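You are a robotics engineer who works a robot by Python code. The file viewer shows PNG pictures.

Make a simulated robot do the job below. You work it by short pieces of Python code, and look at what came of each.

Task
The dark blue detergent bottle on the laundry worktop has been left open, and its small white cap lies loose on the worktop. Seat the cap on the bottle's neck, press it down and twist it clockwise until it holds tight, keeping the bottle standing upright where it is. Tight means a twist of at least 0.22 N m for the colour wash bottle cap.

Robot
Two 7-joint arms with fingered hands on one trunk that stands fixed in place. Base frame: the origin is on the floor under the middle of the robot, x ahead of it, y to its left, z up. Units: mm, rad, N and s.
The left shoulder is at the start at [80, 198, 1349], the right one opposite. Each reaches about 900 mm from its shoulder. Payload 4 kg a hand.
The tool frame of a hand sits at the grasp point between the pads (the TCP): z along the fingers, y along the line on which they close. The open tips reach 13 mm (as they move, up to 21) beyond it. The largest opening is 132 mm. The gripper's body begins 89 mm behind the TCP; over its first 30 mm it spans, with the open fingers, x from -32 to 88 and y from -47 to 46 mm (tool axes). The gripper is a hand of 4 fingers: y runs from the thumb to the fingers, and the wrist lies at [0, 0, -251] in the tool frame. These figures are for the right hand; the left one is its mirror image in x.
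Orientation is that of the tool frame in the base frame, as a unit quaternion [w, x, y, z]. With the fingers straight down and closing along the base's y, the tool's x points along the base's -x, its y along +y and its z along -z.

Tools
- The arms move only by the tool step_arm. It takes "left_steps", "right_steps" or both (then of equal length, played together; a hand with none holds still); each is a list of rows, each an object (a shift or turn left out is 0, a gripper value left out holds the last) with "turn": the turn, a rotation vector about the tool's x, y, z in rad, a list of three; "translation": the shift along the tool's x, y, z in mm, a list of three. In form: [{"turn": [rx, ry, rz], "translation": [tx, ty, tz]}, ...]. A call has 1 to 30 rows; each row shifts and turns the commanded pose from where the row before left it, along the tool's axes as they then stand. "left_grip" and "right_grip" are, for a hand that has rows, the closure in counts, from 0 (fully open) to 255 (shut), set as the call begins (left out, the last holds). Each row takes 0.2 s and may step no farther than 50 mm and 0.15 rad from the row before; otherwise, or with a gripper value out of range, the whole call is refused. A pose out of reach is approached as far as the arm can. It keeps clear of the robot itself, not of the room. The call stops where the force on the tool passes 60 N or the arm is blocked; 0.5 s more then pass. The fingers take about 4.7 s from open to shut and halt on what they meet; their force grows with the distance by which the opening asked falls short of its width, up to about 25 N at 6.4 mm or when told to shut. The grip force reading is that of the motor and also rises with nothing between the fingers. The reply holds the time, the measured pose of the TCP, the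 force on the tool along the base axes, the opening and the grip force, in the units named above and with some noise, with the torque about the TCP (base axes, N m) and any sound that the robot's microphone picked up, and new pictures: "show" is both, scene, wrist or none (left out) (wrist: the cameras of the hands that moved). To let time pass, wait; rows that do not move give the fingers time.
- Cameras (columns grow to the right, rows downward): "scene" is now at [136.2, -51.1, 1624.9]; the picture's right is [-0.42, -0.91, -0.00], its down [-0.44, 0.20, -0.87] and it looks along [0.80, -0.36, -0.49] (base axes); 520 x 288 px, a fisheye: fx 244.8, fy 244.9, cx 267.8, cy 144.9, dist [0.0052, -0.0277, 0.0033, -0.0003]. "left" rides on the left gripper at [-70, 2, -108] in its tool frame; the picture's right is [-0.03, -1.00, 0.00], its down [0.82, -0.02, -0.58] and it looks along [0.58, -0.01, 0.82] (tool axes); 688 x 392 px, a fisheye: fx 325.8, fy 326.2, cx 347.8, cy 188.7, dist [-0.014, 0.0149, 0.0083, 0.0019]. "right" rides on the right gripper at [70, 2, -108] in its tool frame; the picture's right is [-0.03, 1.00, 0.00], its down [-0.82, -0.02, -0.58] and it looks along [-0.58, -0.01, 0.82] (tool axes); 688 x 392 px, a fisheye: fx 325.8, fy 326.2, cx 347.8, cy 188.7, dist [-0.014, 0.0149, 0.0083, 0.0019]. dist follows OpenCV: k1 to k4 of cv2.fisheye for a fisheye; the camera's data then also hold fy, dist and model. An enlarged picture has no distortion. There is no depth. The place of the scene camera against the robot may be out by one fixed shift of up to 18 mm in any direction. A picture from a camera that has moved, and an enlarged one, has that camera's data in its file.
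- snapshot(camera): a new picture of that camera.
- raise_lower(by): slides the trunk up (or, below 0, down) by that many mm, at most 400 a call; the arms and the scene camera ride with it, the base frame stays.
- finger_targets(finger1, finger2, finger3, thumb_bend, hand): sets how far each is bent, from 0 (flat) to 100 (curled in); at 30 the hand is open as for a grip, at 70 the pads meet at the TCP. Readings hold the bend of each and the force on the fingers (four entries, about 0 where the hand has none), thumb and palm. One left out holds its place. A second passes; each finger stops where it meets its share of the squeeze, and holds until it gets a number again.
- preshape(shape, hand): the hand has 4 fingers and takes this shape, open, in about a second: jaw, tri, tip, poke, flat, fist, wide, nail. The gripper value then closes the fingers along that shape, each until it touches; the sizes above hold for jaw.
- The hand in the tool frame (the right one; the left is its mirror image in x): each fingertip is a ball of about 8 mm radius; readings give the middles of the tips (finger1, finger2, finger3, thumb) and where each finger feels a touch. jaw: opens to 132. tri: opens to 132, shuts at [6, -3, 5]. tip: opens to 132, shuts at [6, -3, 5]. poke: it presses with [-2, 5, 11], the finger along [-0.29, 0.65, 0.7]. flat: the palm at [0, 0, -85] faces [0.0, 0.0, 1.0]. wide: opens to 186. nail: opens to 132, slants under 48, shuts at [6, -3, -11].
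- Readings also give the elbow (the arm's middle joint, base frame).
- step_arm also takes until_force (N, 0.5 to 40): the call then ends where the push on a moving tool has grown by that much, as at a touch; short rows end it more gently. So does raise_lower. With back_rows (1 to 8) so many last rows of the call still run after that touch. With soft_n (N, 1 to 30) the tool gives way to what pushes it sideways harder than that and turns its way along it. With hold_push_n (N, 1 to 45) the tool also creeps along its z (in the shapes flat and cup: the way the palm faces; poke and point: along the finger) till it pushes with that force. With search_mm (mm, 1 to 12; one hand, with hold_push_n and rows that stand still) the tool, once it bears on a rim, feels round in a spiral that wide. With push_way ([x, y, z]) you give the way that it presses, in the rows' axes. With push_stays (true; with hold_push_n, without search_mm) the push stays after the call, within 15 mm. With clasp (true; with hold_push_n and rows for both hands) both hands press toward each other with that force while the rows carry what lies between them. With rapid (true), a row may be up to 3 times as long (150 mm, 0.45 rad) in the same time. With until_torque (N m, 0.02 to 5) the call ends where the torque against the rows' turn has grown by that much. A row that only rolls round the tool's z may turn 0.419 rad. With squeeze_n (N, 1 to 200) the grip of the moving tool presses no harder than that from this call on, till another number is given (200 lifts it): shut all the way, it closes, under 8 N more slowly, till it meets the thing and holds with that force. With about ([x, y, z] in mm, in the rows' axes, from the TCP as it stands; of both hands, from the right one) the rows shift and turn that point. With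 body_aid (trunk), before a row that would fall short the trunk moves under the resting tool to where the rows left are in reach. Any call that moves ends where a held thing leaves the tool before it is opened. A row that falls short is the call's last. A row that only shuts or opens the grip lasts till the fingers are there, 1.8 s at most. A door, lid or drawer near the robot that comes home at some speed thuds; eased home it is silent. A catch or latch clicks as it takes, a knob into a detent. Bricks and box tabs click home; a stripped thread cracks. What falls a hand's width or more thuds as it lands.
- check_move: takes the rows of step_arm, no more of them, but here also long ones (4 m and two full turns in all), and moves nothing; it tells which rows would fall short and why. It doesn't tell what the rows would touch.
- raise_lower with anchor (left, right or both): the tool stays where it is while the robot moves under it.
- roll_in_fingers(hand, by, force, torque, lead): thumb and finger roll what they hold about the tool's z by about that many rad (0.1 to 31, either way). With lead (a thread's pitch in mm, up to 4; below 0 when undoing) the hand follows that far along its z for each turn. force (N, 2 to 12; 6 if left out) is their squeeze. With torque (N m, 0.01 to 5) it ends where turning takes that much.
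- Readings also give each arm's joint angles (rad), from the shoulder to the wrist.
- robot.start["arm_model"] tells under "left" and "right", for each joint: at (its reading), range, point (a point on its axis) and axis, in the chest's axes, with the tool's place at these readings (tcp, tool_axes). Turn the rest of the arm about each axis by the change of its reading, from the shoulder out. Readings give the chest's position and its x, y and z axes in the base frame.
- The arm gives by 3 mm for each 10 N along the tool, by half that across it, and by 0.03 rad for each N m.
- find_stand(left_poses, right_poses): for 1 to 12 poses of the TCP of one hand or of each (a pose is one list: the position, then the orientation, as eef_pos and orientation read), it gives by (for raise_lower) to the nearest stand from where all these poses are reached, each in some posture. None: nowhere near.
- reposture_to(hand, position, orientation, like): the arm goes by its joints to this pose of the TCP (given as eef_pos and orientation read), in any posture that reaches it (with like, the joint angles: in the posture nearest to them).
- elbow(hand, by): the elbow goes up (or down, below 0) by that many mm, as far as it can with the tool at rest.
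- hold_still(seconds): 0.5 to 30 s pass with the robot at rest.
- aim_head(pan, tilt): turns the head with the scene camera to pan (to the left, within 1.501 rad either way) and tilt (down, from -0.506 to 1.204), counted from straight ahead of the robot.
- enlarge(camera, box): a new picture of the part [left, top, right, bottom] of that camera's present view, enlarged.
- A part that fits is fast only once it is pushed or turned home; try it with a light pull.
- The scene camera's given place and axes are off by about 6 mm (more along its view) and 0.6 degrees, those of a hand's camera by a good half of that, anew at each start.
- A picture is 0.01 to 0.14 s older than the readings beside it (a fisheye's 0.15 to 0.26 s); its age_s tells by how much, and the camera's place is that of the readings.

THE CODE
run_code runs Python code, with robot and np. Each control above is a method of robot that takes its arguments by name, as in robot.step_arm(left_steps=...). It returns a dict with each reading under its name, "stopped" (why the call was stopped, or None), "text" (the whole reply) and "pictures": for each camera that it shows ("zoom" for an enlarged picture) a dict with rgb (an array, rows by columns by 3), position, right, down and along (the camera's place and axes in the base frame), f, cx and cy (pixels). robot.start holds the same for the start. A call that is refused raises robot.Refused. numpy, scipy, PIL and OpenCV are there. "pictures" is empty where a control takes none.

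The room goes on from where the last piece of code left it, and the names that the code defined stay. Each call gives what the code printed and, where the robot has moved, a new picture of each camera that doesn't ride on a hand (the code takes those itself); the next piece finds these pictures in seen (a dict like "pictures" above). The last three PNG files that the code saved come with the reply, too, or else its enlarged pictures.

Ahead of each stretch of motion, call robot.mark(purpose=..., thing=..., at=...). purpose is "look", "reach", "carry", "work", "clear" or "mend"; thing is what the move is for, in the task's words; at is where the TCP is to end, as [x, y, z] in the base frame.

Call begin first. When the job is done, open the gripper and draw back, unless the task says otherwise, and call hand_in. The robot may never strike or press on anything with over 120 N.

Request:
begin()

```text
The code runs in /workdir/runs/start0.
time: 0.0
left_eef_pos: [632.7, -66.0, 1226.1]
left_orientation: [-0.001, 0.0, 1.0, 0.0]
left_wrist_force: [0.3, 0.2, -0.4]
left_torque: [0.03, 0.0, -0.03]
left_finger_gap: 131.7
left_grip_force: 0.2
left_shape: jaw
left_bend: [30.0, 30.0, 30.0, 30.0]
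left_finger forces: [0.0, 0.0, 0.0, 0.0, 0.0, 0.0]
left_fingertips: [[-18.1, 74.2, 4.6], [18.1, 74.4, 5.4], [18.4, -74.2, 4.7], [-17.7, -73.9, 5.3]]
left_joint angles: [-0.442, 1.306, 0.478, 0.25, 1.948, 2.752, -2.325]
left_elbow: [369.2, 59.9, 1374.9]
right_eef_pos: [327.0, -766.1, 1101.5]
right_orientation: [-0.001, 0.0, 1.0, 0.0]
right_wrist_force: [0.5, -0.6, 0.9]
right_torque: [-0.03, 0.0, -0.05]
right_finger_gap: 131.6
right_grip_force: 0.1
right_shape: jaw
right_bend: [30.0, 30.0, 30.0, 30.0]
right_finger forces: [0.0, 0.0, 0.1, 0.1, 0.0, 0.1]
right_fingertips: [[17.6, 74.0, 4.4], [-17.8, 74.4, 4.7], [-18.7, -73.7, 4.9], [17.8, -74.3, 5.1]]
right_joint angles: [1.164, 1.206, -0.049, 0.867, 1.969, 2.728, -0.766]
right_elbow: [208.7, -495.6, 1256.1]
trunk travel left (down, up): [-758.0, 82.0]
chest position: [3.3, -3.2, 1348.5]
chest axes: [[1.0, 0.0, -0.0028], [0.0, 1.0, 0.0028], [0.0028, -0.0028, 1.0]]
head pan, tilt: [-0.429, 0.503]
at 0 s; pictures: scene
```

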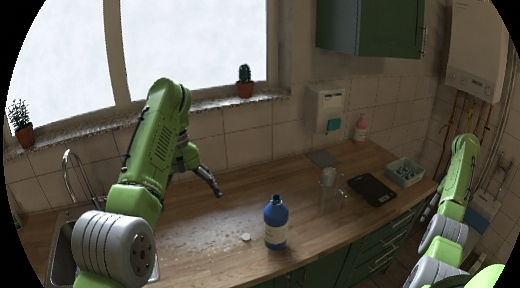

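```python
from PIL import Image
import cv2
print(robot.start.keys())
print(robot.start['arm_model'])
z=robot.enlarge(camera='scene', box=[220,180,320,260])
print(z['text'])
Z0=z['pictures']['zoom']
print({k:v for k,v in Z0.items() if k!='rgb'}, Z0['rgb'].shape)
Image.fromarray(Z0['rgb']).save('z0.png')
l=robot.snapshot(camera='left'); L0=l['pictures']['left']
r=robot.snapshot(camera='right'); R0=r['pictures']['right']
print({k:v for k,v in L0.items() if k!='rgb'})
Image.fromarray(L0['rgb']).save('l0.png');Image.fromarray(R0['rgb']).save('r0.png')
```

```text
dict_keys(['stopped', 'text', 'time', 'left_eef_pos', 'left_orientation', 'left_wrist_force', 'left_torque', 'left_finger_gap', 'left_grip_force', 'left_shape', 'left_bend', 'left_finger forces', 'left_fingertips', 'left_joint angles', 'left_elbow', 'right_eef_pos', 'right_orientation', 'right_wrist_force', 'right_torque', 'right_finger_gap', 'right_grip_force', 'right_shape', 'right_bend', 'right_finger forces', 'right_fingertips', 'right_joint angles', 'right_elbow', 'trunk travel left (down, up)', 'chest position', 'chest axes', 'head pan, tilt', 'pictures', 'arm_model'])
{'left': {'at': [-0.44122, 1.30498, 0.47892, 0.24906, 1.94709, 2.75273, -2.32478], 'range': [[-1.8675, 1.8675], [-1.15192, 2.16421], [-0.45379, 1.65806], [0.03491, 2.56563], [-2.86234, 2.86234], [-2.86234, 2.86234], [-3.00197, 3.00197]], 'point': [[75.9, 201.6, 99.8], [76.2, 201.3, -0.2], [222.9, 132.0, -43.7], [364.2, 65.4, 27.6], [457.7, 21.2, 39.3], [625.4, -57.8, 132.5], [625.7, -58.1, 62.6]], 'axis': [[-0.0028, 0.0028, 1.0], [-0.427, -0.9043, 0.0013], [-0.427, -0.9043, 0.0013], [-0.427, -0.9043, 0.0013], [-0.8081, 0.3809, -0.4493], [-0.5951, 0.6336, 0.4943], [-0.0047, 0.0049, 1.0]], 'slides': [False, False, False, False, False, False, False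], 'tcp': [626.5, -59.0, -118.8], 'tool_axes': [[-1.0, -0.0001, -0.0047], [-0.0001, 1.0, -0.0048], [0.0047, -0.0049, -1.0]]}, 'right': {'at': [1.16379, 1.20655, -0.04957, 0.8683, 1.96908, 2.7283, -0.7662], 'range': [[-1.8675, 1.8675], [-1.15192, 2.16421], [-0.45379, 1.65806], [0.03491, 2.56563], [-2.86234, 2.86234], [-2.86234, 2.86234], [-3.00197, 3.00197]], 'point': [[75.9, -193.4, 101.0], [76.2, -193.7, 0.9], [138.5, -338.0, -58.3], [205.2, -492.6, -92.2], [246.2, -587.7, -81.4], [319.7, -758.6, 10.4], [320.1, -758.9, -59.6]], 'axis': [[0.0028, -0.0028, -1.0], [-0.9183, -0.3959, -0.0015], [-0.9183, -0.3959, -0.0015], [-0.9183, -0.3959, -0.0015], [0.3545, -0.8238, 0.4423], [0.6264, -0.6028, -0.4942], [0.005, -0.0048, -1.0]], 'slides': [False, False, False, False, False, False, False], 'tcp': [321.0, -759.8, -241.0], 'tool_axes': [[-1.0, 0.0001, -0.005], [0.0001, 1.0, -0.0048], [0.005, -0.0048, -1.0]]}}
4.73 times; it has an f, cx and cy of its own
{'position': array([ 136.2,  -51.1, 1624.9]), 'right': array([-0.4159, -0.9094, -0.0014]), 'down': array([-0.4413,  0.2031, -0.8741]), 'along': array([ 0.7952, -0.3629, -0.4858]), 'f': 1157.7, 'cx': 248.1, 'cy': -123.1, 'age_s': 0.204} (520, 520, 3)
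{'position': array([ 703.8,  -64.1, 1333.9]), 'right': array([ 0.0256, -0.9997, -0.002 ]), 'down': array([-0.8157, -0.022 ,  0.5779]), 'along': array([-0.5778, -0.0132, -0.8161]), 'f': 325.8, 'cx': 347.8, 'cy': 188.7, 'fy': 326.2, 'dist': array([-0.014 ,  0.0149,  0.0083,  0.0019]), 'model': 'fisheye', 'age_s': 0.173}
at 0 s; pictures: z0.png, l0.png, r0.png
```

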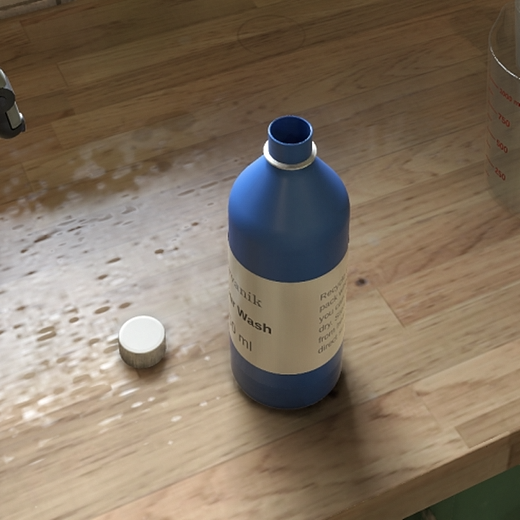

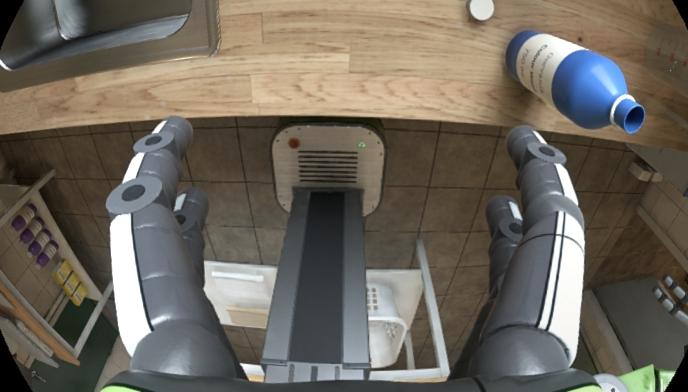

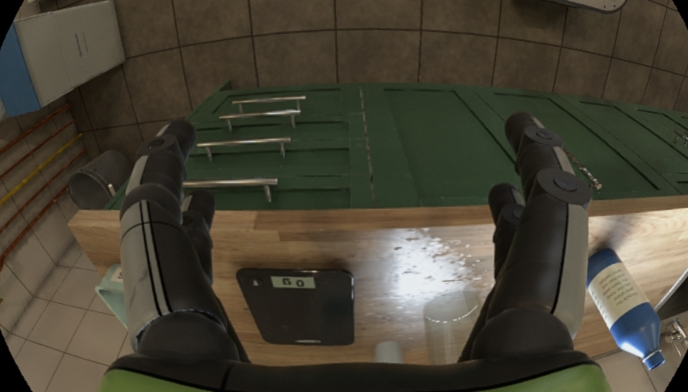

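```python
def ray(P,u,v):
    if P.get('model')=='fisheye':
        K=np.array([[P['f'],0,P['cx']],[0,P['fy'],P['cy']],[0,0,1.]])
        x,y=cv2.fisheye.undistortPoints(np.array([[[u,v]]],float),K,np.array(P['dist'],float)).ravel()
    else:
        x=(u-P['cx'])/P['f'];y=(v-P['cy'])/P['f']
    d=x*np.array(P['right'])+y*np.array(P['down'])+np.array(P['along'])
    return np.array(P['position'],float),d/np.linalg.norm(d)
def proj(P,X):
    X=np.atleast_2d(X)-P['position']
    c=np.stack([X@P['right'],X@P['down'],X@P['along']],1)
    if P.get('model')=='fisheye':
        r=np.hypot(c[:,0],c[:,1]);th=np.arctan2(r,c[:,2]);k=P['dist']
        td=th*(1+k[0]*th**2+k[1]*th**4+k[2]*th**6+k[3]*th**8)
        return np.stack([P['cx']+P['f']*td*c[:,0]/r,P['cy']+P['fy']*td*c[:,1]/r],1)
    return np.stack([P['cx']+P['f']*c[:,0]/c[:,2],P['cy']+P['f']*c[:,1]/c[:,2]],1)
def tri(*rays):
    A=np.zeros((3,3));b=np.zeros(3)
    for o,d in rays:
        M=np.eye(3)-np.outer(d,d);A+=M;b+=M@o
    X=np.linalg.solve(A,b)
    return X,[float(np.linalg.norm(np.cross(X-o,d))) for o,d in rays]
def atz(r,z):
    o,d=r;return o+d*(z-o[2])/d[2]
def zoom(cam,box,name):
    z=robot.enlarge(camera=cam,box=box);P=z['pictures']['zoom']
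    Image.fromarray(P['rgb']).save(name);print(name,z['text'],P['rgb'].shape)
    return P
ZL=zoom('left',[450,0,670,150],'zl.png')
ZR=zoom('right',[560,235,688,385],'zr.png')
ZS=zoom('scene',[230,185,300,255],'zs.png')
```

```text
zl.png 1.47 times; it has an f, cx and cy of its own (688, 688, 3)
zr.png 1.07 times; it has an f, cx and cy of its own (688, 688, 3)
zs.png 6.60 times; it has an f, cx and cy of its own (520, 520, 3)
at 0 s; pictures: zl.png, zr.png, zs.png
```

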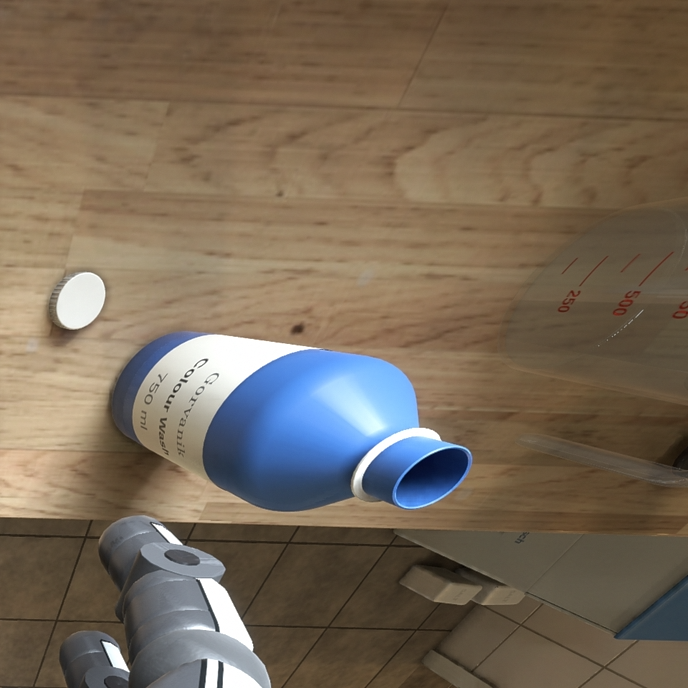

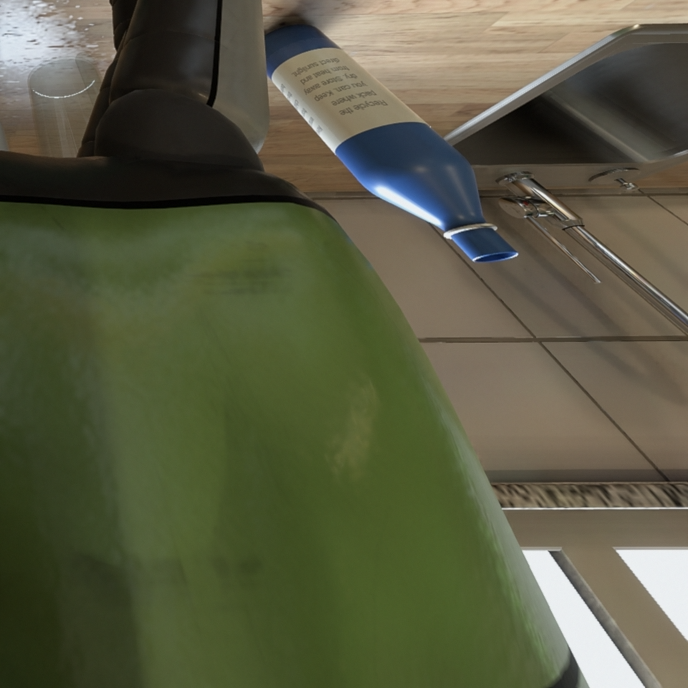

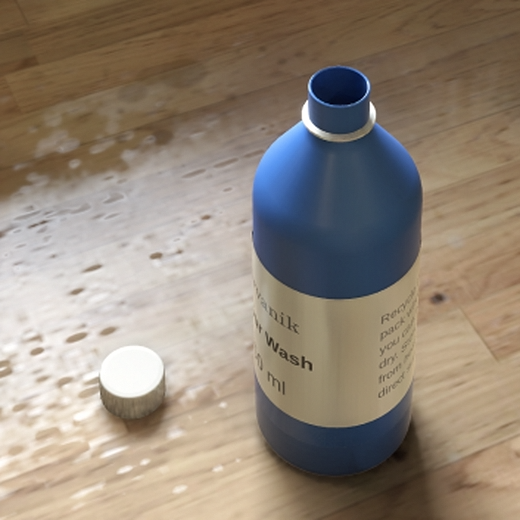

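```python
rs=[ray(ZS,339,86),ray(ZL,432.5,477),ray(ZR,495,257.5)]
print('mouth',tri(*rs),tri(rs[0],rs[1]),tri(rs[1],rs[2]),tri(rs[0],rs[2]))
print('cap',tri(ray(ZS,132,371),ray(ZL,81,300.5)))
print('knot',tri(ray(ZS,437,298),ray(ZL,298,328)))
ZL2=zoom('left',[460,0,505,30],'zl2.png')
ZL3=zoom('left',[605,90,655,140],'zl3.png')
ZR3=zoom('right',[632,340,675,378],'zr3.png')
```

```text
mouth (array([ 643.65717278, -316.45354328, 1126.37384936]), [5.773923484890089, 4.6655697212049345, 3.593246714303195]) (array([ 641.00089437, -312.70289712, 1129.58458766]), [4.360603986583994, 4.360603986583748]) (array([ 641.19209137, -323.67997457, 1126.68936228]), [0.7735428240428279, 0.7735428240430368]) (array([ 647.47975823, -314.25003021, 1122.94047883]), [3.282054788062955, 3.2820547880633844])
cap (array([ 695.99939139, -225.96258753,  923.22554757]), [6.533718413905465, 6.53371841390547])
knot (array([ 682.42323796, -400.06923783,  910.74450987]), [5.897592518737151, 5.897592518737111])
zl2.png 7.88 times; it has an f, cx and cy of its own (688, 688, 3)
zl3.png 5.23 times; it has an f, cx and cy of its own (688, 688, 3)
zr3.png 1.46 times; it has an f, cx and cy of its own (688, 688, 3)
at 0 s; pictures: zl2.png, zl3.png, zr3.png
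```

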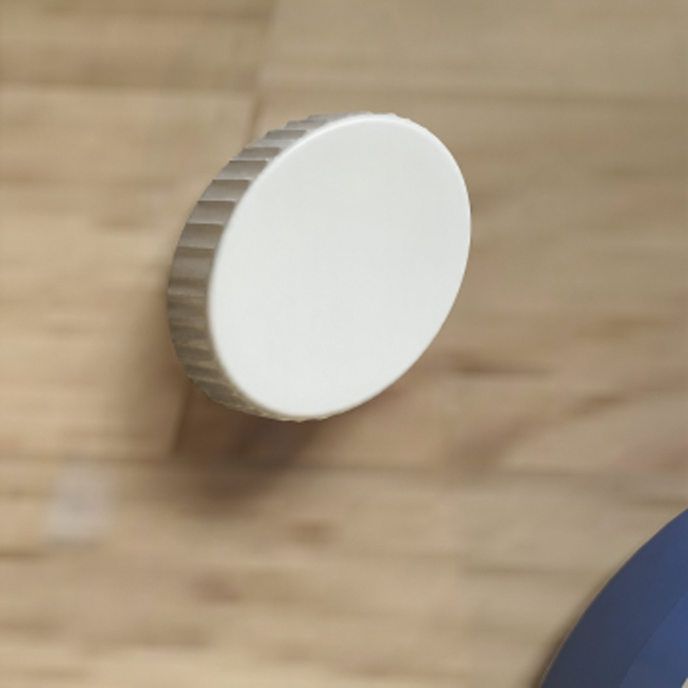

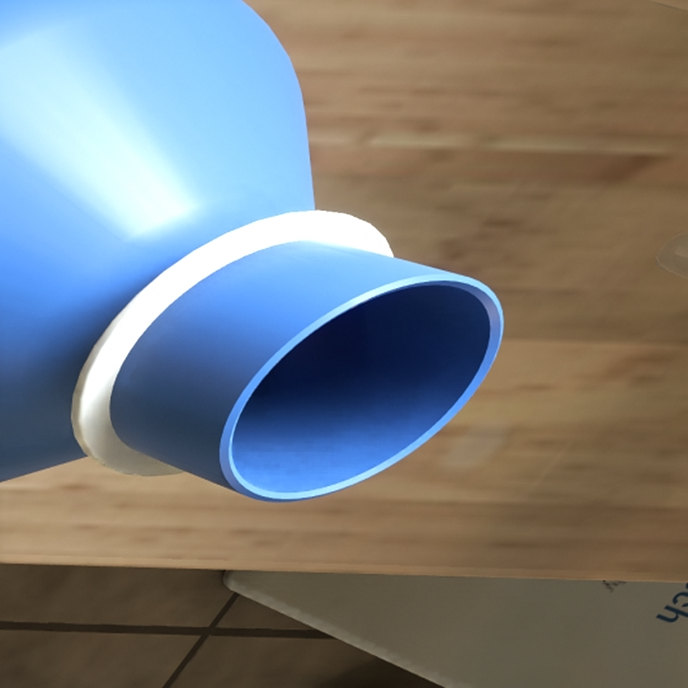

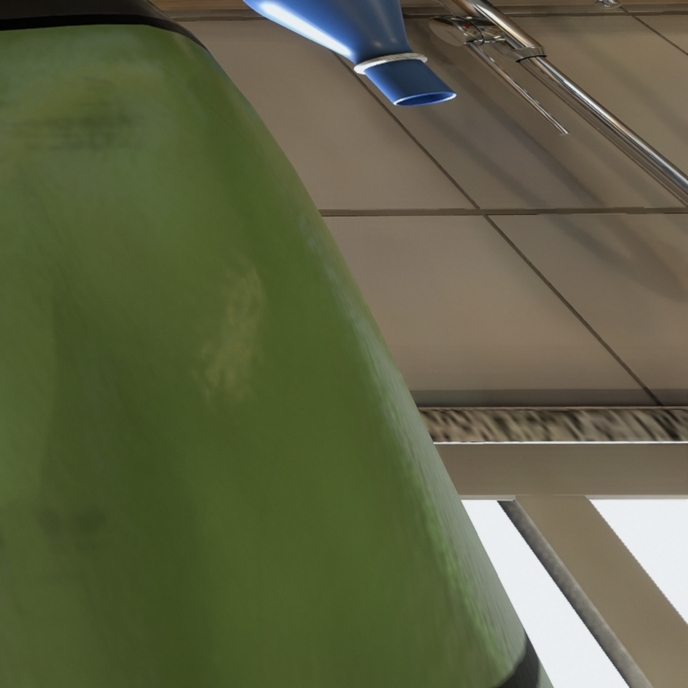

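```python
from scipy.spatial.transform import Rotation as Rot, Slerp
def q2R(q): return Rot.from_quat([q[1],q[2],q[3],q[0]]).as_matrix()
def R2q(R):
    x,y,z,w=Rot.from_matrix(R).as_quat();return [float(w),float(x),float(y),float(z)]
def Rdown(deg):
    a=np.radians(deg);x=np.array([np.cos(a),np.sin(a),0]);z=np.array([0,0,-1.]);return np.stack([x,np.cross(z,x),z],1)
def Rside(az,tilt):
    a=np.radians(az);t=np.radians(tilt)
    z=np.array([np.cos(a)*np.cos(t),np.sin(a)*np.cos(t),-np.sin(t)])
    x=np.array([-np.cos(a)*np.sin(t),-np.sin(a)*np.sin(t),-np.cos(t)])
    return np.stack([x,np.cross(z,x),z],1)
def pose(p,R): return [float(v) for v in p]+R2q(R)
for nm,rp,lp in [('cap',[pose([697,-232,920],Rdown(60))],None),
   ('neck',[pose([641,-323,1170],Rdown(60)),pose([641,-323,1125],Rdown(200))],None),
   ('both',[pose([697,-232,920],Rdown(60)),pose([641,-323,1170],Rdown(60)),pose([697,-232,1170],Rdown(60))],None),
   ('left0',None,[pose([641,-323,1000],Rside(-45,0))]),
   ('left20',None,[pose([641,-323,1000],Rside(-45,20))]),
   ('all',[pose([697,-232,920],Rdown(60)),pose([641,-323,1170],Rdown(60)),pose([697,-232,1170],Rdown(60))],[pose([641,-323,1000],Rside(-45,15)),pose([540,-222,1030],Rside(-45,15))])]:
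    kw={}
    if rp:kw['right_poses']=rp
    if lp:kw['left_poses']=lp
    print(nm,robot.find_stand(**kw)['text'])
ZS2=zoom('scene',[270,130,410,240],'zs2.png')
ZS3=zoom('scene',[130,110,290,270],'zs3.png')
ZR2=zoom('right',[360,270,520,370],'zr2.png')
```

```text
cap by: None
neck by: 0.0
both by: None
left0 by: -300.0
left20 by: -200.0
all by: None
zs2.png 3.06 times; it has an f, cx and cy of its own (520, 520, 3)
zs3.png 2.62 times; it has an f, cx and cy of its own (520, 520, 3)
zr2.png 3.37 times; it has an f, cx and cy of its own (688, 688, 3)
at 0 s; pictures: scene, zs2.png, zs3.png, zr2.png
```

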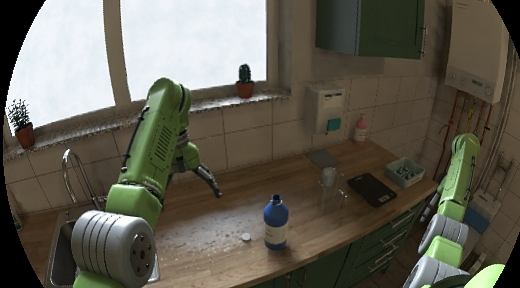

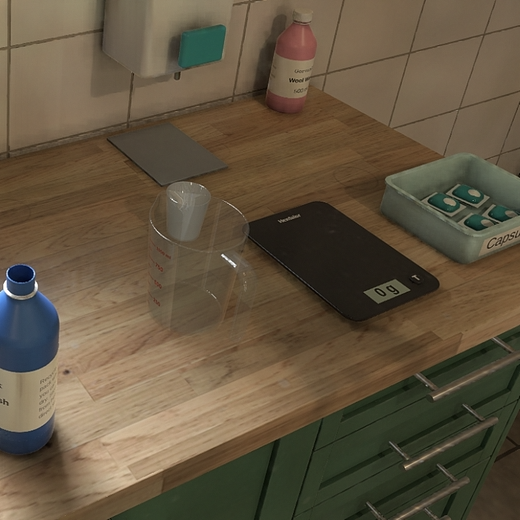

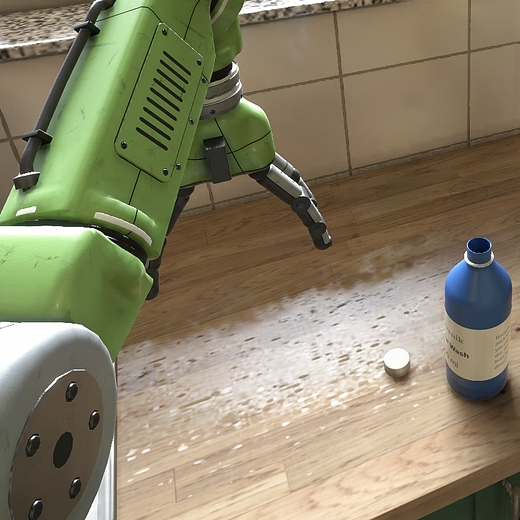

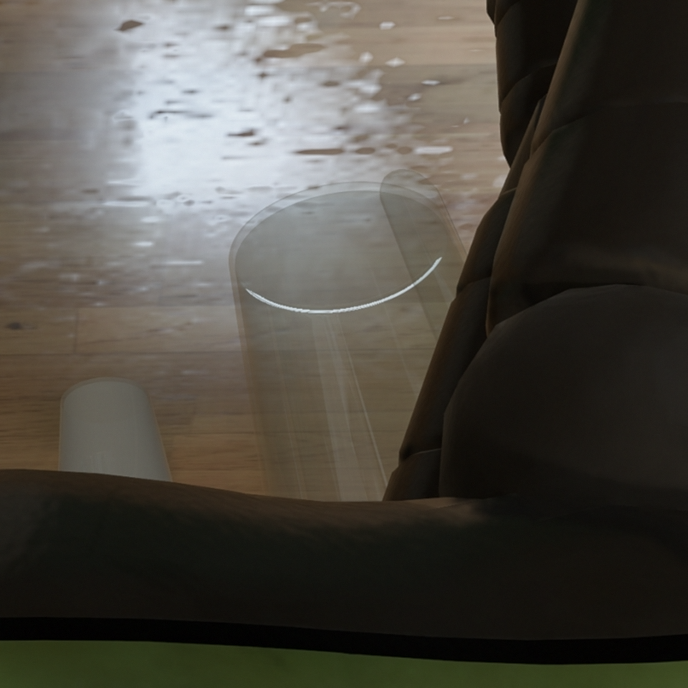

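```python
from scipy.optimize import least_squares
AM=robot.start['arm_model']
C0=np.array(robot.start['chest position']);CA0=np.array(robot.start['chest axes']).T
def fk(h,q,dz=0,C=None,CA=None):
    m=AM[h];R=np.eye(3);t=np.zeros(3);pts=[]
    for i in range(7):
        p=np.array(m['point'][i]);a=np.array(m['axis'][i]);a=a/np.linalg.norm(a)
        pts.append(R@p+t)
        Ri=Rot.from_rotvec(a*(q[i]-m['at'][i])).as_matrix()
        t=R@(p-Ri@p)+t;R=R@Ri
    C=(C0+[0,0,dz]) if C is None else C;CA=CA0 if CA is None else CA
    return C+CA@(R@np.array(m['tcp'])+t),CA@R@np.array(m['tool_axes']).T,C+np.array(pts)@CA.T
def ik(h,p,R,dz=0,q0=None):
    m=AM[h];lo,hi=np.array(m['range']).T
    q0=np.clip(np.array(m['at'] if q0 is None else q0,float),lo+1e-3,hi-1e-3)
    def f(q):
        P,Rr,_=fk(h,q,dz)
        return np.r_[P-p,300*Rot.from_matrix(Rr@R.T).as_rotvec(),0.3*(q-q0)]
    s=least_squares(f,q0,bounds=(lo,hi))
    return s.x,np.linalg.norm(s.fun[:6])
np.set_printoptions(precision=3,suppress=True,linewidth=160)
print(fk('right',AM['right']['at'])[:2])
for dz in [0,-50,-100,-150,-200,-250]:
    print(dz,'cap',*ik('right',np.array([697,-232,920]),Rdown(60),dz,[0.1,1.2,0,0.5,1.9,2.7,2.3]))
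    print(dz,'neck',*ik('right',np.array([641,-323,1130]),Rdown(200),dz,[0.1,1.2,0,0.5,1.9,2.7,0]))
    print(dz,'neck+',*ik('right',np.array([641,-323,1165]),Rdown(200),dz,[0.1,1.2,0,0.5,1.9,2.7,0]))
    for tl in [0,20,35]:
        print(dz,'left',tl,*ik('left',np.array([641,-323,1010]),Rside(-43,tl),dz))
print(atz(ray(ZS2,197,300),903))
```

```text
(array([ 323.625, -762.325, 1104.474]), array([[-1.   ,  0.   ,  0.002],
       [ 0.   ,  1.   , -0.002],
       [-0.002, -0.002, -1.   ]]))
0 cap [ 0.058  1.16  -0.211  0.606  2.54   1.884  3.002] 2.355919761534114
0 neck [ 0.221  0.808  0.772  0.479  1.853  2.854 -0.288] 0.0011608398572222354
0 neck+ [ 0.221  0.88   0.857  0.323  1.85   2.857 -0.291] 0.0012125754754540687
0 left 0 [-0.734  0.684 -0.211  0.981  2.862 -0.131 -1.228] 6.787622158833711
0 left 20 [-0.763  0.406  0.93   0.035  2.862  0.171 -1.376] 7.538071550548141
0 left 35 [-0.755  0.845 -0.21   1.157  2.862  0.974 -1.814] 3.8657324775256674
-50 cap [ 0.057  1.098 -0.081  0.693  2.415  2.117  2.881] 0.0010671548254473457
-50 neck [ 0.221  0.92   0.878  0.261  1.85   2.856 -0.291] 0.0012268325141183872
-50 neck+ [ 0.221  1.034  0.894  0.13   1.854  2.853 -0.287] 0.0012452406805919239
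-50 left 0 [-0.747  0.409  0.366  0.784  2.862 -0.015 -1.284] 0.004470197085241782
-50 left 20 [-0.77   0.731 -0.21   1.337  2.862  0.746 -1.688] 10.772058253770629
-50 left 35 [-0.747  0.648  0.297  0.935  2.855  1.077 -1.865] 0.0012462128353093614
-100 cap [ 0.057  1.104 -0.028  0.765  2.28   2.331  2.747] 0.0006760074085835681
-100 neck [ 0.221  1.09   0.887  0.081  1.856  2.85  -0.285] 0.001246763609600071
-100 neck+ [ 0.221  1.241  0.791  0.035  1.845  2.862 -0.296] 5.378614745819882
-100 left 0 [-0.747  0.254  0.891  0.414  2.842 -0.014 -1.265] 0.006905525881885588
-100 left 20 [-0.76   0.77  -0.21   1.434  2.862  0.906 -1.777] 6.344811565267358
-100 left 35 [-0.747  0.677  0.346  0.972  2.809  1.218 -1.91 ] 0.0011759426478939181
-150 cap [0.057 1.141 0.02  0.781 2.138 2.525 2.604] 0.0004450094372951859
-150 neck [ 0.221  1.327  0.707  0.035  1.845  2.862 -0.296] 9.453613786603484
-150 neck+ [ 0.221  1.586  0.433  0.035  1.845  2.862 -0.296] 13.543278193320011
-150 left 0 [-0.747  0.234  1.209  0.117  2.838 -0.013 -1.26 ] 0.007362756957907972
-150 left 20 [-0.748  0.821 -0.198  1.492  2.862  1.045 -1.853] 0.4532858618299484
-150 left 35 [-0.747  0.728  0.387  0.983  2.766  1.344 -1.953] 0.001105098385581653
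-200 cap [0.057 1.194 0.085 0.735 1.99  2.703 2.457] 0.00017462799372641702
-200 neck [ 0.221  1.698  0.315  0.035  1.845  2.862 -0.296] 12.480927382085476
-200 neck+ [ 0.221  1.903  0.115  0.035  1.845  2.862 -0.296] 5.083326893688361
-200 left 0 [-0.775  0.738 -0.207  1.534  2.862  0.578 -1.603] 12.469858502065673
-200 left 20 [-0.747  0.611  0.403  1.158  2.844  1.114 -1.876] 0.0013349288455498521
-200 left 35 [-0.747  0.799  0.418  0.97   2.725  1.455 -1.993] 0.0010276937595205661
-250 cap [0.057 1.262 0.186 0.601 1.887 2.818 2.353] 0.0003178021304175794
-250 neck [ 0.221  1.97   0.055  0.035  1.845  2.862 -0.296] 0.5025235059088591
-250 neck+ [ 0.221  2.164 -0.185  0.107  1.845  2.862 -0.296] 11.358718775770924
-250 left 0 [-0.771  0.805 -0.21   1.596  2.862  0.728 -1.685] 10.772837297182752
-250 left 20 [-0.747  0.683  0.438  1.148  2.806  1.23  -1.914] 0.0012591762300337898
-250 left 35 [-0.747  0.889  0.439  0.933  2.689  1.55  -2.029] 0.0009414390588816004
[ 717.471 -620.458  903.   ]
at 0 s; pictures: none, as the robot has not moved
```

```python
def lean(R,deg,az=-3):
    a=np.radians(az);ax=np.array([np.sin(a),-np.cos(a),0]) # tips swing outward
    return Rot.from_rotvec(ax*np.radians(deg)).as_matrix()@R
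print(lean(Rdown(60),5)[:,2])
for yaw in [60,90,180]:
    for ln in [0,2,4,8]:
        print(yaw,ln,robot.find_stand(right_poses=[pose([697,-232,920],lean(Rdown(yaw),ln))])['text'])
def rel(p0,R0,p1,R1):
    return {'translation':[float(v) for v in R0.T@(np.array(p1,float)-np.array(p0,float))],'turn':[float(v) for v in Rot.from_matrix(R0.T@R1).as_rotvec()]}
S=robot.start
pr,Rr=np.array(S['right_eef_pos']),q2R(S['right_orientation'])
W=[(pr,Rr),([520,-560,1180],Rdown(140)),([641,-323,1180],Rdown(90)),([697,-232,1150],Rdown(60)),([697,-232,1050],Rdown(60)),([697,-232,1000],Rdown(60)),([697,-232,960],Rdown(60)),([697,-232,920],Rdown(60))]
pl,Rl=np.array(S['left_eef_pos']),q2R(S['left_orientation'])
rows=[rel(*W[i],*W[i+1]) for i in range(len(W)-1)]
lrows=[rel(pl,Rl,[520,50,1150],Rl)]+[{}]*(len(rows)-1)
print(robot.check_move(right_steps=rows,left_steps=lrows)['text'])
```

```text
[ 0.087 -0.005 -0.996]
60 0 by: None
60 2 by: -100.0
60 4 by: -100.0
60 8 by: -100.0
90 0 by: None
90 2 by: -100.0
90 4 by: -100.0
90 8 by: -100.0
180 0 by: None
180 2 by: -100.0
180 4 by: -100.0
180 8 by: -100.0
left hand would fall short: row 1, 2, 3, 4, 5, 6, 7 (row 1: joint 3, 4, 6 at its end (1 is at the shoulder); short by 21.0 mm and 0.0 rad; the last pose is in reach with the trunk moved by 50.0 mm; with body_aid the robot looks for a place from which the rows are in reach)
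left fingertips at the last pose, as now bent (base frame): [[536.0, 126.0, 1145.0], [500.0, 126.0, 1145.0], [500.0, -22.0, 1145.0], [536.0, -22.0, 1145.0]]
right fingertips at the last pose, as now bent (base frame): [[769.0, -251.0, 917.0], [751.0, -282.0, 917.0], [623.0, -208.0, 917.0], [641.0, -177.0, 917.0]]
at 0 s; pictures: scene
```

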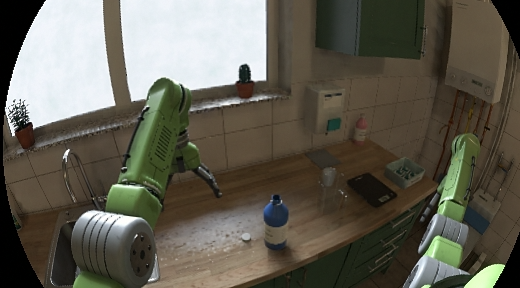

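```python
B=np.array([641,-323,1010.])
for az in [-15,-30,-45,-60,-75,-90]:
    for tl in [5]:
        Rg=Rside(az,tl)
        best=[ik('left',B,Rg,-40,[-.7,.7,.3,.7,j5,j6,j7]) for j5,j6,j7 in [(1.5,0.6,-1),(2.5,0.6,-1.5)]]
        print(az,tl,*[f'{b[0]} {b[1]:.2f}' for b in best])
        Rm=Slerp([0,1],Rot.from_matrix([Rl,Rg]))(0.7).as_matrix()
        WL=[(pl,Rl),([580,-20,1100],Rm),(B-130*Rg[:,2],Rg),(B,Rg)]
        lrows=[rel(*WL[i],*WL[i+1]) for i in range(len(WL)-1)]
        print(robot.check_move(left_steps=lrows)['text'].split('\n')[0])
```

```text
-15 5 [-0.96   0.715  0.082  0.699  1.407  0.809 -0.2  ] 0.00 [-0.96   0.749 -0.003  0.763  1.421  0.81  -0.219] 0.00
every row is in reach
-30 5 [-0.855  0.506  0.212  0.883  1.81   0.406 -0.435] 0.00 [-0.855  0.579  0.036  1.008  1.865  0.415 -0.499] 0.00
every row is in reach
-45 5 [-0.73   0.312  0.766  0.382  1.977 -0.069 -0.377] 0.00 [-0.73   0.316  0.865  0.223  2.567 -0.112 -0.947] 0.00
left hand would fall short: row 1, 2, 3 (row 1: joint 5 at its end (1 is at the shoulder); short by 10.0 mm and 0.07 rad; another posture of the arm reaches the last pose; with body_aid the robot looks for a place from which the rows are in reach)
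-60 5 [-0.609  0.425  0.65   0.364  1.775 -0.507  0.005] 0.00 [-0.609  0.462  0.817  0.035  2.039 -0.537 -0.271] 0.00
left hand would fall short: row 1, 2, 3 (row 1: joint 5 at its end (1 is at the shoulder); short by 29.0 mm and 0.244 rad; another posture of the arm reaches the last pose; with body_aid the robot looks for a place from which the rows are in reach)
-75 5 [-0.512  0.772  0.24   0.352  1.897 -0.928  0.041] 0.00 [-0.512  0.84   0.353  0.035  2.033 -0.952 -0.138] 0.00
left hand would fall short: row 1, 2, 3 (row 1: joint 5 at its end (1 is at the shoulder); short by 36.0 mm and 0.332 rad; the last pose is in reach with the trunk moved by -150.0 mm; with body_aid the robot looks for a place from which the rows are in reach)
-90 5 [-0.46   1.154 -0.211  0.329  1.957 -1.236  0.054] 28.18 [-0.46   1.154 -0.211  0.329  1.957 -1.236  0.054] 28.18
left hand would fall short: row 1, 2, 3 (row 1: joint 5 at its end (1 is at the shoulder); short by 44.0 mm and 0.436 rad; the last pose is in reach with the trunk moved by -150.0 mm; with body_aid the robot looks for a place from which the rows are in reach)
at 0 s; pictures: scene
```

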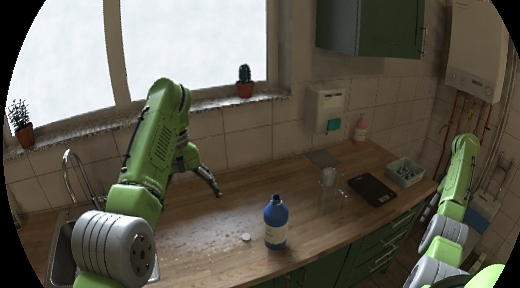

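```python
from scipy.interpolate import PchipInterpolator
def path(W,n,ease=True):
    P=np.array([w[0] for w in W],float);Rs=Rot.from_matrix([w[1] for w in W])
    ang=np.array([(Rs[i].inv()*Rs[i+1]).magnitude() for i in range(len(W)-1)])
    d=np.maximum(np.linalg.norm(np.diff(P,axis=0),axis=1),ang*333)+1e-6
    s=np.r_[0,np.cumsum(d)]/d.sum(); s[-1]=1
    w=np.ones(n)
    if ease and n>=6: w[[0,-1]]=0.35;w[[1,-2]]=0.7
    t=np.clip(np.r_[0,np.cumsum(w)]/w.sum(),0,1)
    pp=PchipInterpolator(s,P)(t);rr=Slerp(s,Rs)(t).as_matrix()
    rows=[rel(pp[i],rr[i],pp[i+1],rr[i+1]) for i in range(n)]
    return rows,pp,rr
def mx(rows): return max(np.linalg.norm(r['translation']) for r in rows),max(np.linalg.norm(r['turn']) for r in rows)
def cur(S,h): return np.array(S[h+'_eef_pos'],float),q2R(S[h+'_orientation'])
WR=[(pr,Rr),([540,-460,1176],Rdown(112)),([650,-300,1180],Rdown(76)),([695,-235,1150],Rdown(62)),([697,-232,1100],Rdown(60))]
WL=[(pl,Rl),([570,-45,1110],Slerp([0,1],Rot.from_matrix([Rl,Rside(-10,8)]))(0.6).as_matrix()),([535,-65,1035],Rside(-10,8))]
rrows,pp,rr=path(WR,20);lrows,lp,lr=path(WL,16);lrows+= [{}]*4
print(mx(rrows),mx(lrows[:16]));print(pp)
print(robot.check_move(right_steps=rrows,left_steps=lrows)['text'])
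q=None
for p,R in zip(lp,lr):
    q,e=ik('left',p,R,0,q);print(q,round(e,1),fk('left',q)[2][[3,5]].round().ravel())
```

```text
(np.float64(48.77910746730106), np.float64(0.12263043592272586)) (np.float64(16.567174167708544), np.float64(0.10226138647510694))
[[ 327.    -766.1   1101.5  ]
 [ 334.821 -754.942 1105.743]
 [ 350.434 -732.649 1114.006]
 [ 372.67  -700.853 1125.227]
 [ 394.829 -669.113 1135.654]
 [ 416.914 -637.428 1145.168]
 [ 438.929 -605.795 1153.649]
 [ 460.878 -574.212 1160.976]
 [ 482.763 -542.675 1167.032]
 [ 504.588 -511.183 1171.695]
 [ 526.356 -479.733 1174.847]
 [ 548.058 -448.331 1176.479]
 [ 569.589 -417.051 1177.669]
 [ 590.998 -385.863 1178.673]
 [ 612.373 -354.703 1179.433]
 [ 633.802 -323.509 1179.89 ]
 [ 655.869 -291.509 1179.393]
 [ 682.756 -252.711 1167.095]
 [ 695.48  -234.281 1145.379]
 [ 696.806 -232.291 1117.319]
 [ 697.    -232.    1100.   ]]
every row is in reach
left fingertips at the last pose, as now bent (base frame): [[554.0, 8.0, 1052.0], [549.0, 9.0, 1016.0], [523.0, -136.0, 1017.0], [528.0, -137.0, 1052.0]]
right fingertips at the last pose, as now bent (base frame): [[769.0, -251.0, 1098.0], [751.0, -282.0, 1098.0], [623.0, -208.0, 1097.0], [641.0, -177.0, 1097.0]]
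[-0.445  1.354  0.392  0.276  1.968  2.729 -2.3  ] 0.0 [ 371.   59. 1377.  633.  -66. 1477.]
[-0.449  1.226  0.545  0.288  1.938  2.747 -2.322] 0.0 [ 364.   61. 1361.  622.  -63. 1472.]
[-0.458  1.022  0.751  0.358  1.9    2.757 -2.343] 0.0 [ 349.   65. 1330.  598.  -58. 1461.]
[-0.473  0.787  0.916  0.516  1.877  2.737 -2.344] 0.0 [ 329.   70. 1288.  565.  -51. 1444.]
[-0.491  0.597  0.987  0.712  1.883  2.681 -2.314] 0.0 [ 310.   75. 1248.  533.  -44. 1423.]
[-0.511  0.44   0.998  0.918  1.914  2.592 -2.256] 0.0 [ 291.   79. 1210.  502.  -39. 1401.]
[-0.534  0.309  0.973  1.116  1.963  2.474 -2.177] 0.0 [ 271.   85. 1175.  472.  -34. 1375.]
[-0.558  0.195  0.926  1.296  2.022  2.333 -2.082] 0.0 [ 249.   92. 1143.  443.  -29. 1348.]
[-0.585  0.094  0.867  1.453  2.082  2.171 -1.976] 0.0 [ 225.  102. 1115.  416.  -25. 1319.]
[-0.613  0.002  0.8    1.586  2.138  1.993 -1.862] 0.0 [ 199.  114. 1090.  391.  -21. 1288.]
[-0.643 -0.081  0.726  1.694  2.182  1.801 -1.739] 0.0 [ 172.  129. 1069.  368.  -18. 1255.]
[-0.675 -0.152  0.648  1.771  2.206  1.6   -1.605] 0.0 [ 147.  144. 1052.  348.  -16. 1220.]
[-0.709 -0.209  0.568  1.819  2.202  1.398 -1.455] 0.0 [ 124.  160. 1040.  329.  -16. 1184.]
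[-0.743 -0.247  0.486  1.838  2.158  1.202 -1.283] 0.0 [ 104.  175. 1031.  314.  -17. 1148.]
[-0.776 -0.265  0.401  1.832  2.06   1.027 -1.08 ] 0.0 [  90.  188. 1025.  301.  -19. 1110.]
[-0.797 -0.262  0.337  1.816  1.952  0.923 -0.914] 0.0 [  83.  195. 1022.  293.  -21. 1083.]
[-0.808 -0.257  0.303  1.805  1.884  0.879 -0.823] 0.0 [  80.  197. 1020.  290.  -22. 1070.]
at 0 s; pictures: scene
```

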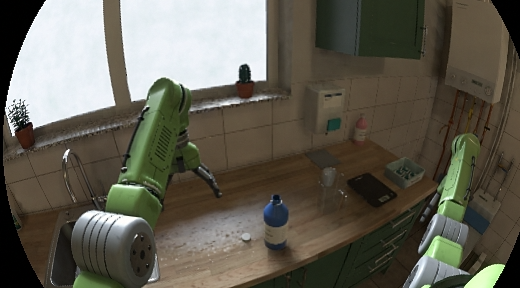

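```python
rrows,pp,rr=path(WR,22);lrows,lp,lr=path(WL,16);lrows+= [{}]*6
robot.mark(purpose='reach',thing='small white cap',at=[697,-232,920])
S=robot.step_arm(right_steps=rrows,left_steps=lrows,right_grip=150,show='wrist')
print(S['text'])
S1=S
R1=robot.snapshot(camera='right')['pictures']['right'];L1=robot.snapshot(camera='left')['pictures']['left']
Image.fromarray(R1['rgb']).save('r1.png');Image.fromarray(L1['rgb']).save('l1.png')
```

```text
time: 5.6
left_eef_pos: [535.7, -63.2, 1034.6]
left_orientation: [0.653, 0.064, 0.752, -0.057]
left_wrist_force: [0.8, 0.2, -0.4]
left_torque: [-0.03, 0.0, -0.06]
left_finger_gap: 131.7
left_grip_force: 0.0
left_shape: jaw
left_bend: [30.0, 30.0, 30.0, 30.0]
left_finger forces: [0.1, 0.1, 0.1, 0.1, 0.1, 0.1]
left_fingertips: [[-18.1, 74.2, 4.6], [18.1, 74.4, 5.4], [18.4, -74.2, 4.7], [-17.7, -73.9, 5.3]]
left_joint angles: [-0.812, -0.291, 0.344, 1.806, 1.88, 0.888, -0.826]
left_elbow: [79.1, 201.3, 1020.2]
right_eef_pos: [695.2, -229.4, 1103.7]
right_orientation: [0.002, 0.867, 0.499, -0.002]
right_wrist_force: [0.0, -1.1, 0.4]
right_torque: [-0.01, -0.04, 0.01]
right_finger_gap: 53.7
right_grip_force: 0.0
right_shape: jaw
right_bend: [54.0, 54.0, 54.0, 53.0]
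right_finger forces: [0.0, 0.0, 0.0, 0.0, 0.0, 0.1]
right_fingertips: [[18.0, 35.4, 5.5], [-18.1, 34.7, 5.3], [-18.3, -34.5, 5.1], [18.2, -34.9, 5.7]]
right_joint angles: [0.051, 1.047, 0.384, 0.534, 2.094, 2.574, 2.574]
right_elbow: [398.1, -211.8, 1273.8]
left joints allow a turn about the tool's z of: [2.793, -3.84]
right joints allow a turn about the tool's z of: [0.524, -5.76]
trunk travel left (down, up): [-758.0, 82.0]
chest position: [3.3, -0.1, 1344.3]
chest axes: [[1.0, 0.0, -0.0026], [0.0, 1.0, 0.0005], [0.0026, -0.0005, 1.0]]
head pan, tilt: [-0.429, 0.503]
at 6 s; pictures: scene, r1.png, l1.png
```

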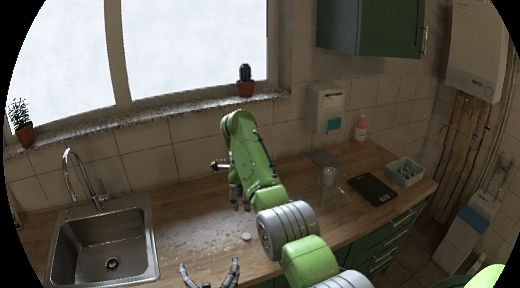

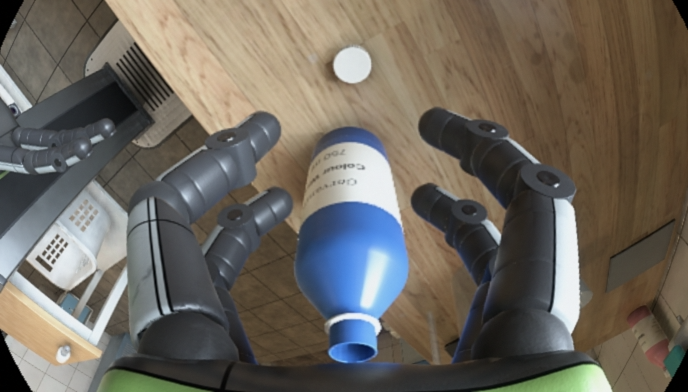

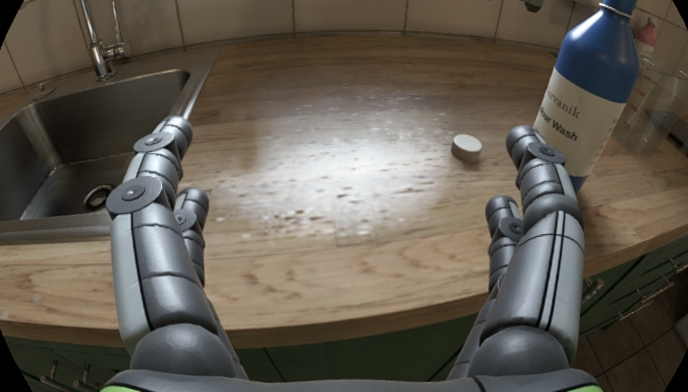

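```python
RC1=zoom('right',[302,15,402,115],'rc1.png')
RN1=zoom('right',[303,285,403,385],'rn1.png')
LC1=zoom('left',[417,100,517,200],'lc1.png')
```

```text
rc1.png 5.75 times; it has an f, cx and cy of its own (688, 688, 3)
rn1.png 5.38 times; it has an f, cx and cy of its own (688, 688, 3)
lc1.png 5.64 times; it has an f, cx and cy of its own (688, 688, 3)
at 6 s; pictures: rc1.png, rn1.png, lc1.png
```

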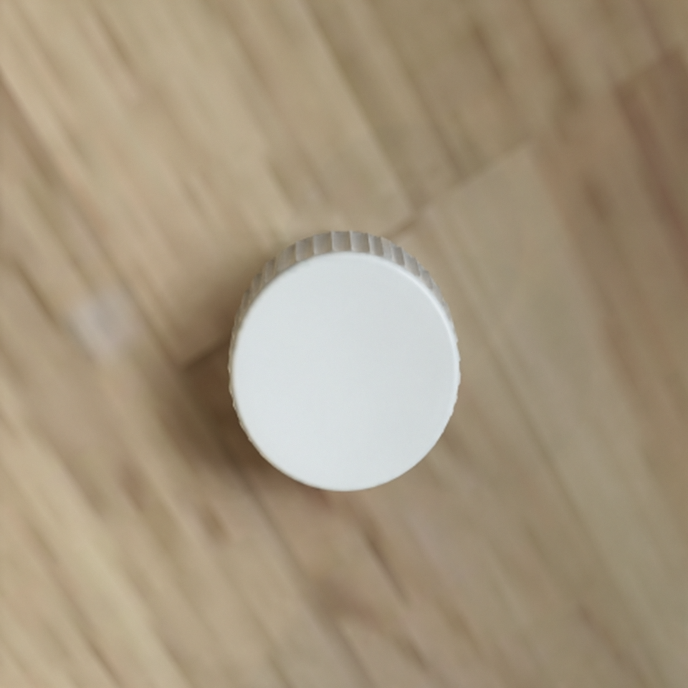

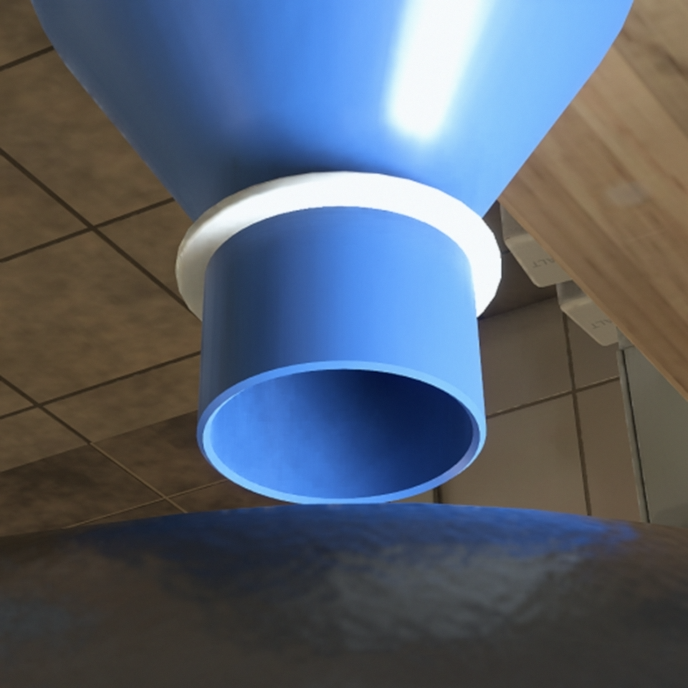

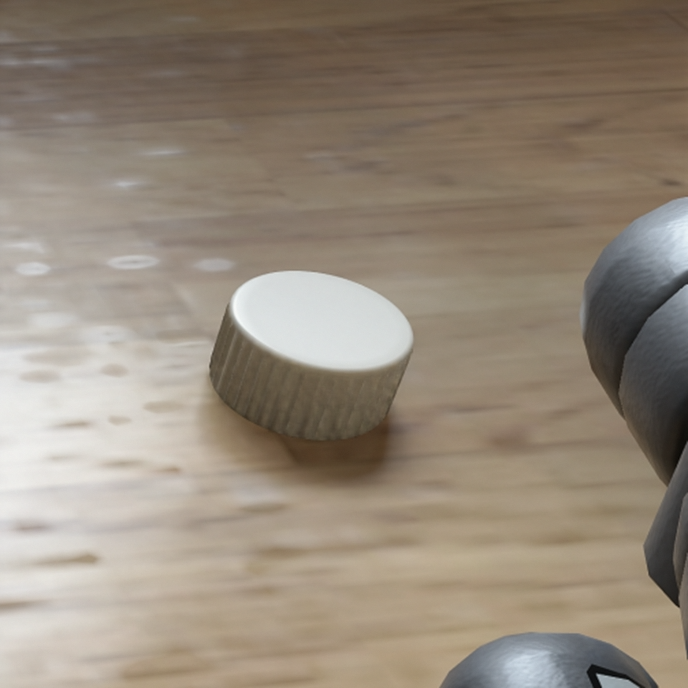

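```python
from scipy import ndimage as ndi
def top_contour(P,seed,tol=35):
    im=P['rgb'].astype(float);c=im[seed[1],seed[0]]
    m=np.abs(im-c).max(2)<tol
    m=ndi.binary_opening(m,iterations=2);lab,_=ndi.label(m);m=ndi.binary_fill_holes(lab==lab[seed[1],seed[0]])
    cs,_=cv2.findContours(m.astype(np.uint8),cv2.RETR_EXTERNAL,cv2.CHAIN_APPROX_NONE)
    return max(cs,key=len)[:,0,:].astype(float)[::6]
def circ_at(P,pts,z):
    X=np.array([atz(ray(P,*p),z) for p in pts])[:,:2]
    s=least_squares(lambda v:np.hypot(*(X-v[:2]).T)-v[2],[*X.mean(0),15],loss='soft_l1',f_scale=0.2)
    return np.r_[s.x[:2],z],s.x[2],np.std(s.fun)
capv=[(RC1,top_contour(RC1,(344,370))),(LC1,top_contour(LC1,(322,320),22)),(ZL2,top_contour(ZL2,(340,266))),(ZS,top_contour(ZS,(132,371),25))]
rs=[]
for P,c in capv:
    X,r,e=circ_at(P,c,920);print(X,2*r,e);d=X-P['position'];rs.append((P['position'],d/np.linalg.norm(d)))
print(tri(*rs[:3]),tri(*rs[:2]),tri(*rs[1:3]))
nv=[(RN1,[(197,432),(212,402),(260,373),(340,360),(420,372),(470,400),(487,432),(470,466),(420,493),(342,504),(262,493),(212,464)]),
    (ZL3,[(219,455),(232,408),(280,350),(350,299),(430,274),(482,284),(504,320),(488,376),(430,440),(350,487),(280,501),(236,488)])]
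rn=[]
for P,c in nv:
    X,r,e=circ_at(P,c,1126);print(X,2*r,e);d=X-P['position'];rn.append((P['position'],d/np.linalg.norm(d)))
print(tri(*rn),tri(*rn,ray(ZR3,424,98.5)),tri(rn[0],ray(ZR3,424,98.5)))
def draw(P,circs,name):
    im=P['rgb'].copy();a=np.linspace(0,2*np.pi,60)
    for c,r in circs:
        uv=proj(P,np.array(c)+r*np.stack([np.cos(a),np.sin(a),0*a],1))
        for u in uv: cv2.circle(im,(int(round(u[0])),int(round(u[1]))),1,(255,0,0),-1)
    Image.fromarray(im).save(name)
X,r,_=circ_at(*capv[1],920);draw(LC1,[(X,r),(X-[0,0,17],r)],'a.png')
X,r,_=circ_at(*nv[0],1126);draw(RN1,[(X,r),(X-[0,0,17],r)],'b.png')
draw(R1,[(X,r)]+[([X[0],X[1],z],40) for z in (905,950,1000,1055)],'c.png')
```

```text
[ 698.744 -233.942  920.   ] 33.47771569829348 0.0867371932795537
[ 701.891 -235.886  920.   ] 31.90235262203822 0.1894770246347313
[ 696.848 -234.054  920.   ] 33.44689579577603 0.10209599548916046
[ 696.124 -219.778  920.   ] 32.4597982238386 1.9976397391985687
(array([ 698.02 , -233.173,  922.701]), [1.0473083229923192, 0.17166801483417216, 1.1468951415337683]) (array([ 698.933, -233.588,  922.242]), [0.1458371074701104, 0.14583710747009282]) (array([ 696.943, -232.429,  923.736]), [0.08954600943307751, 0.08954600943305902])
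[ 641.815 -322.959 1126.   ] 28.427593094824033 0.0943441890175111
[ 639.794 -323.798 1126.   ] 28.634165239296493 0.14273934063411445
(array([ 639.023, -327.403, 1123.335]), [0.1941731849289854, 0.19417318492887622]) (array([ 640.737, -323.964, 1126.049]), [0.7753538449315706, 0.9558776256778736, 0.7734795246231425]) (array([ 642.242, -322.658, 1126.306]), [0.22480173797771322, 0.2248017379775521])
at 6 s; pictures: a.png, b.png, c.png
```

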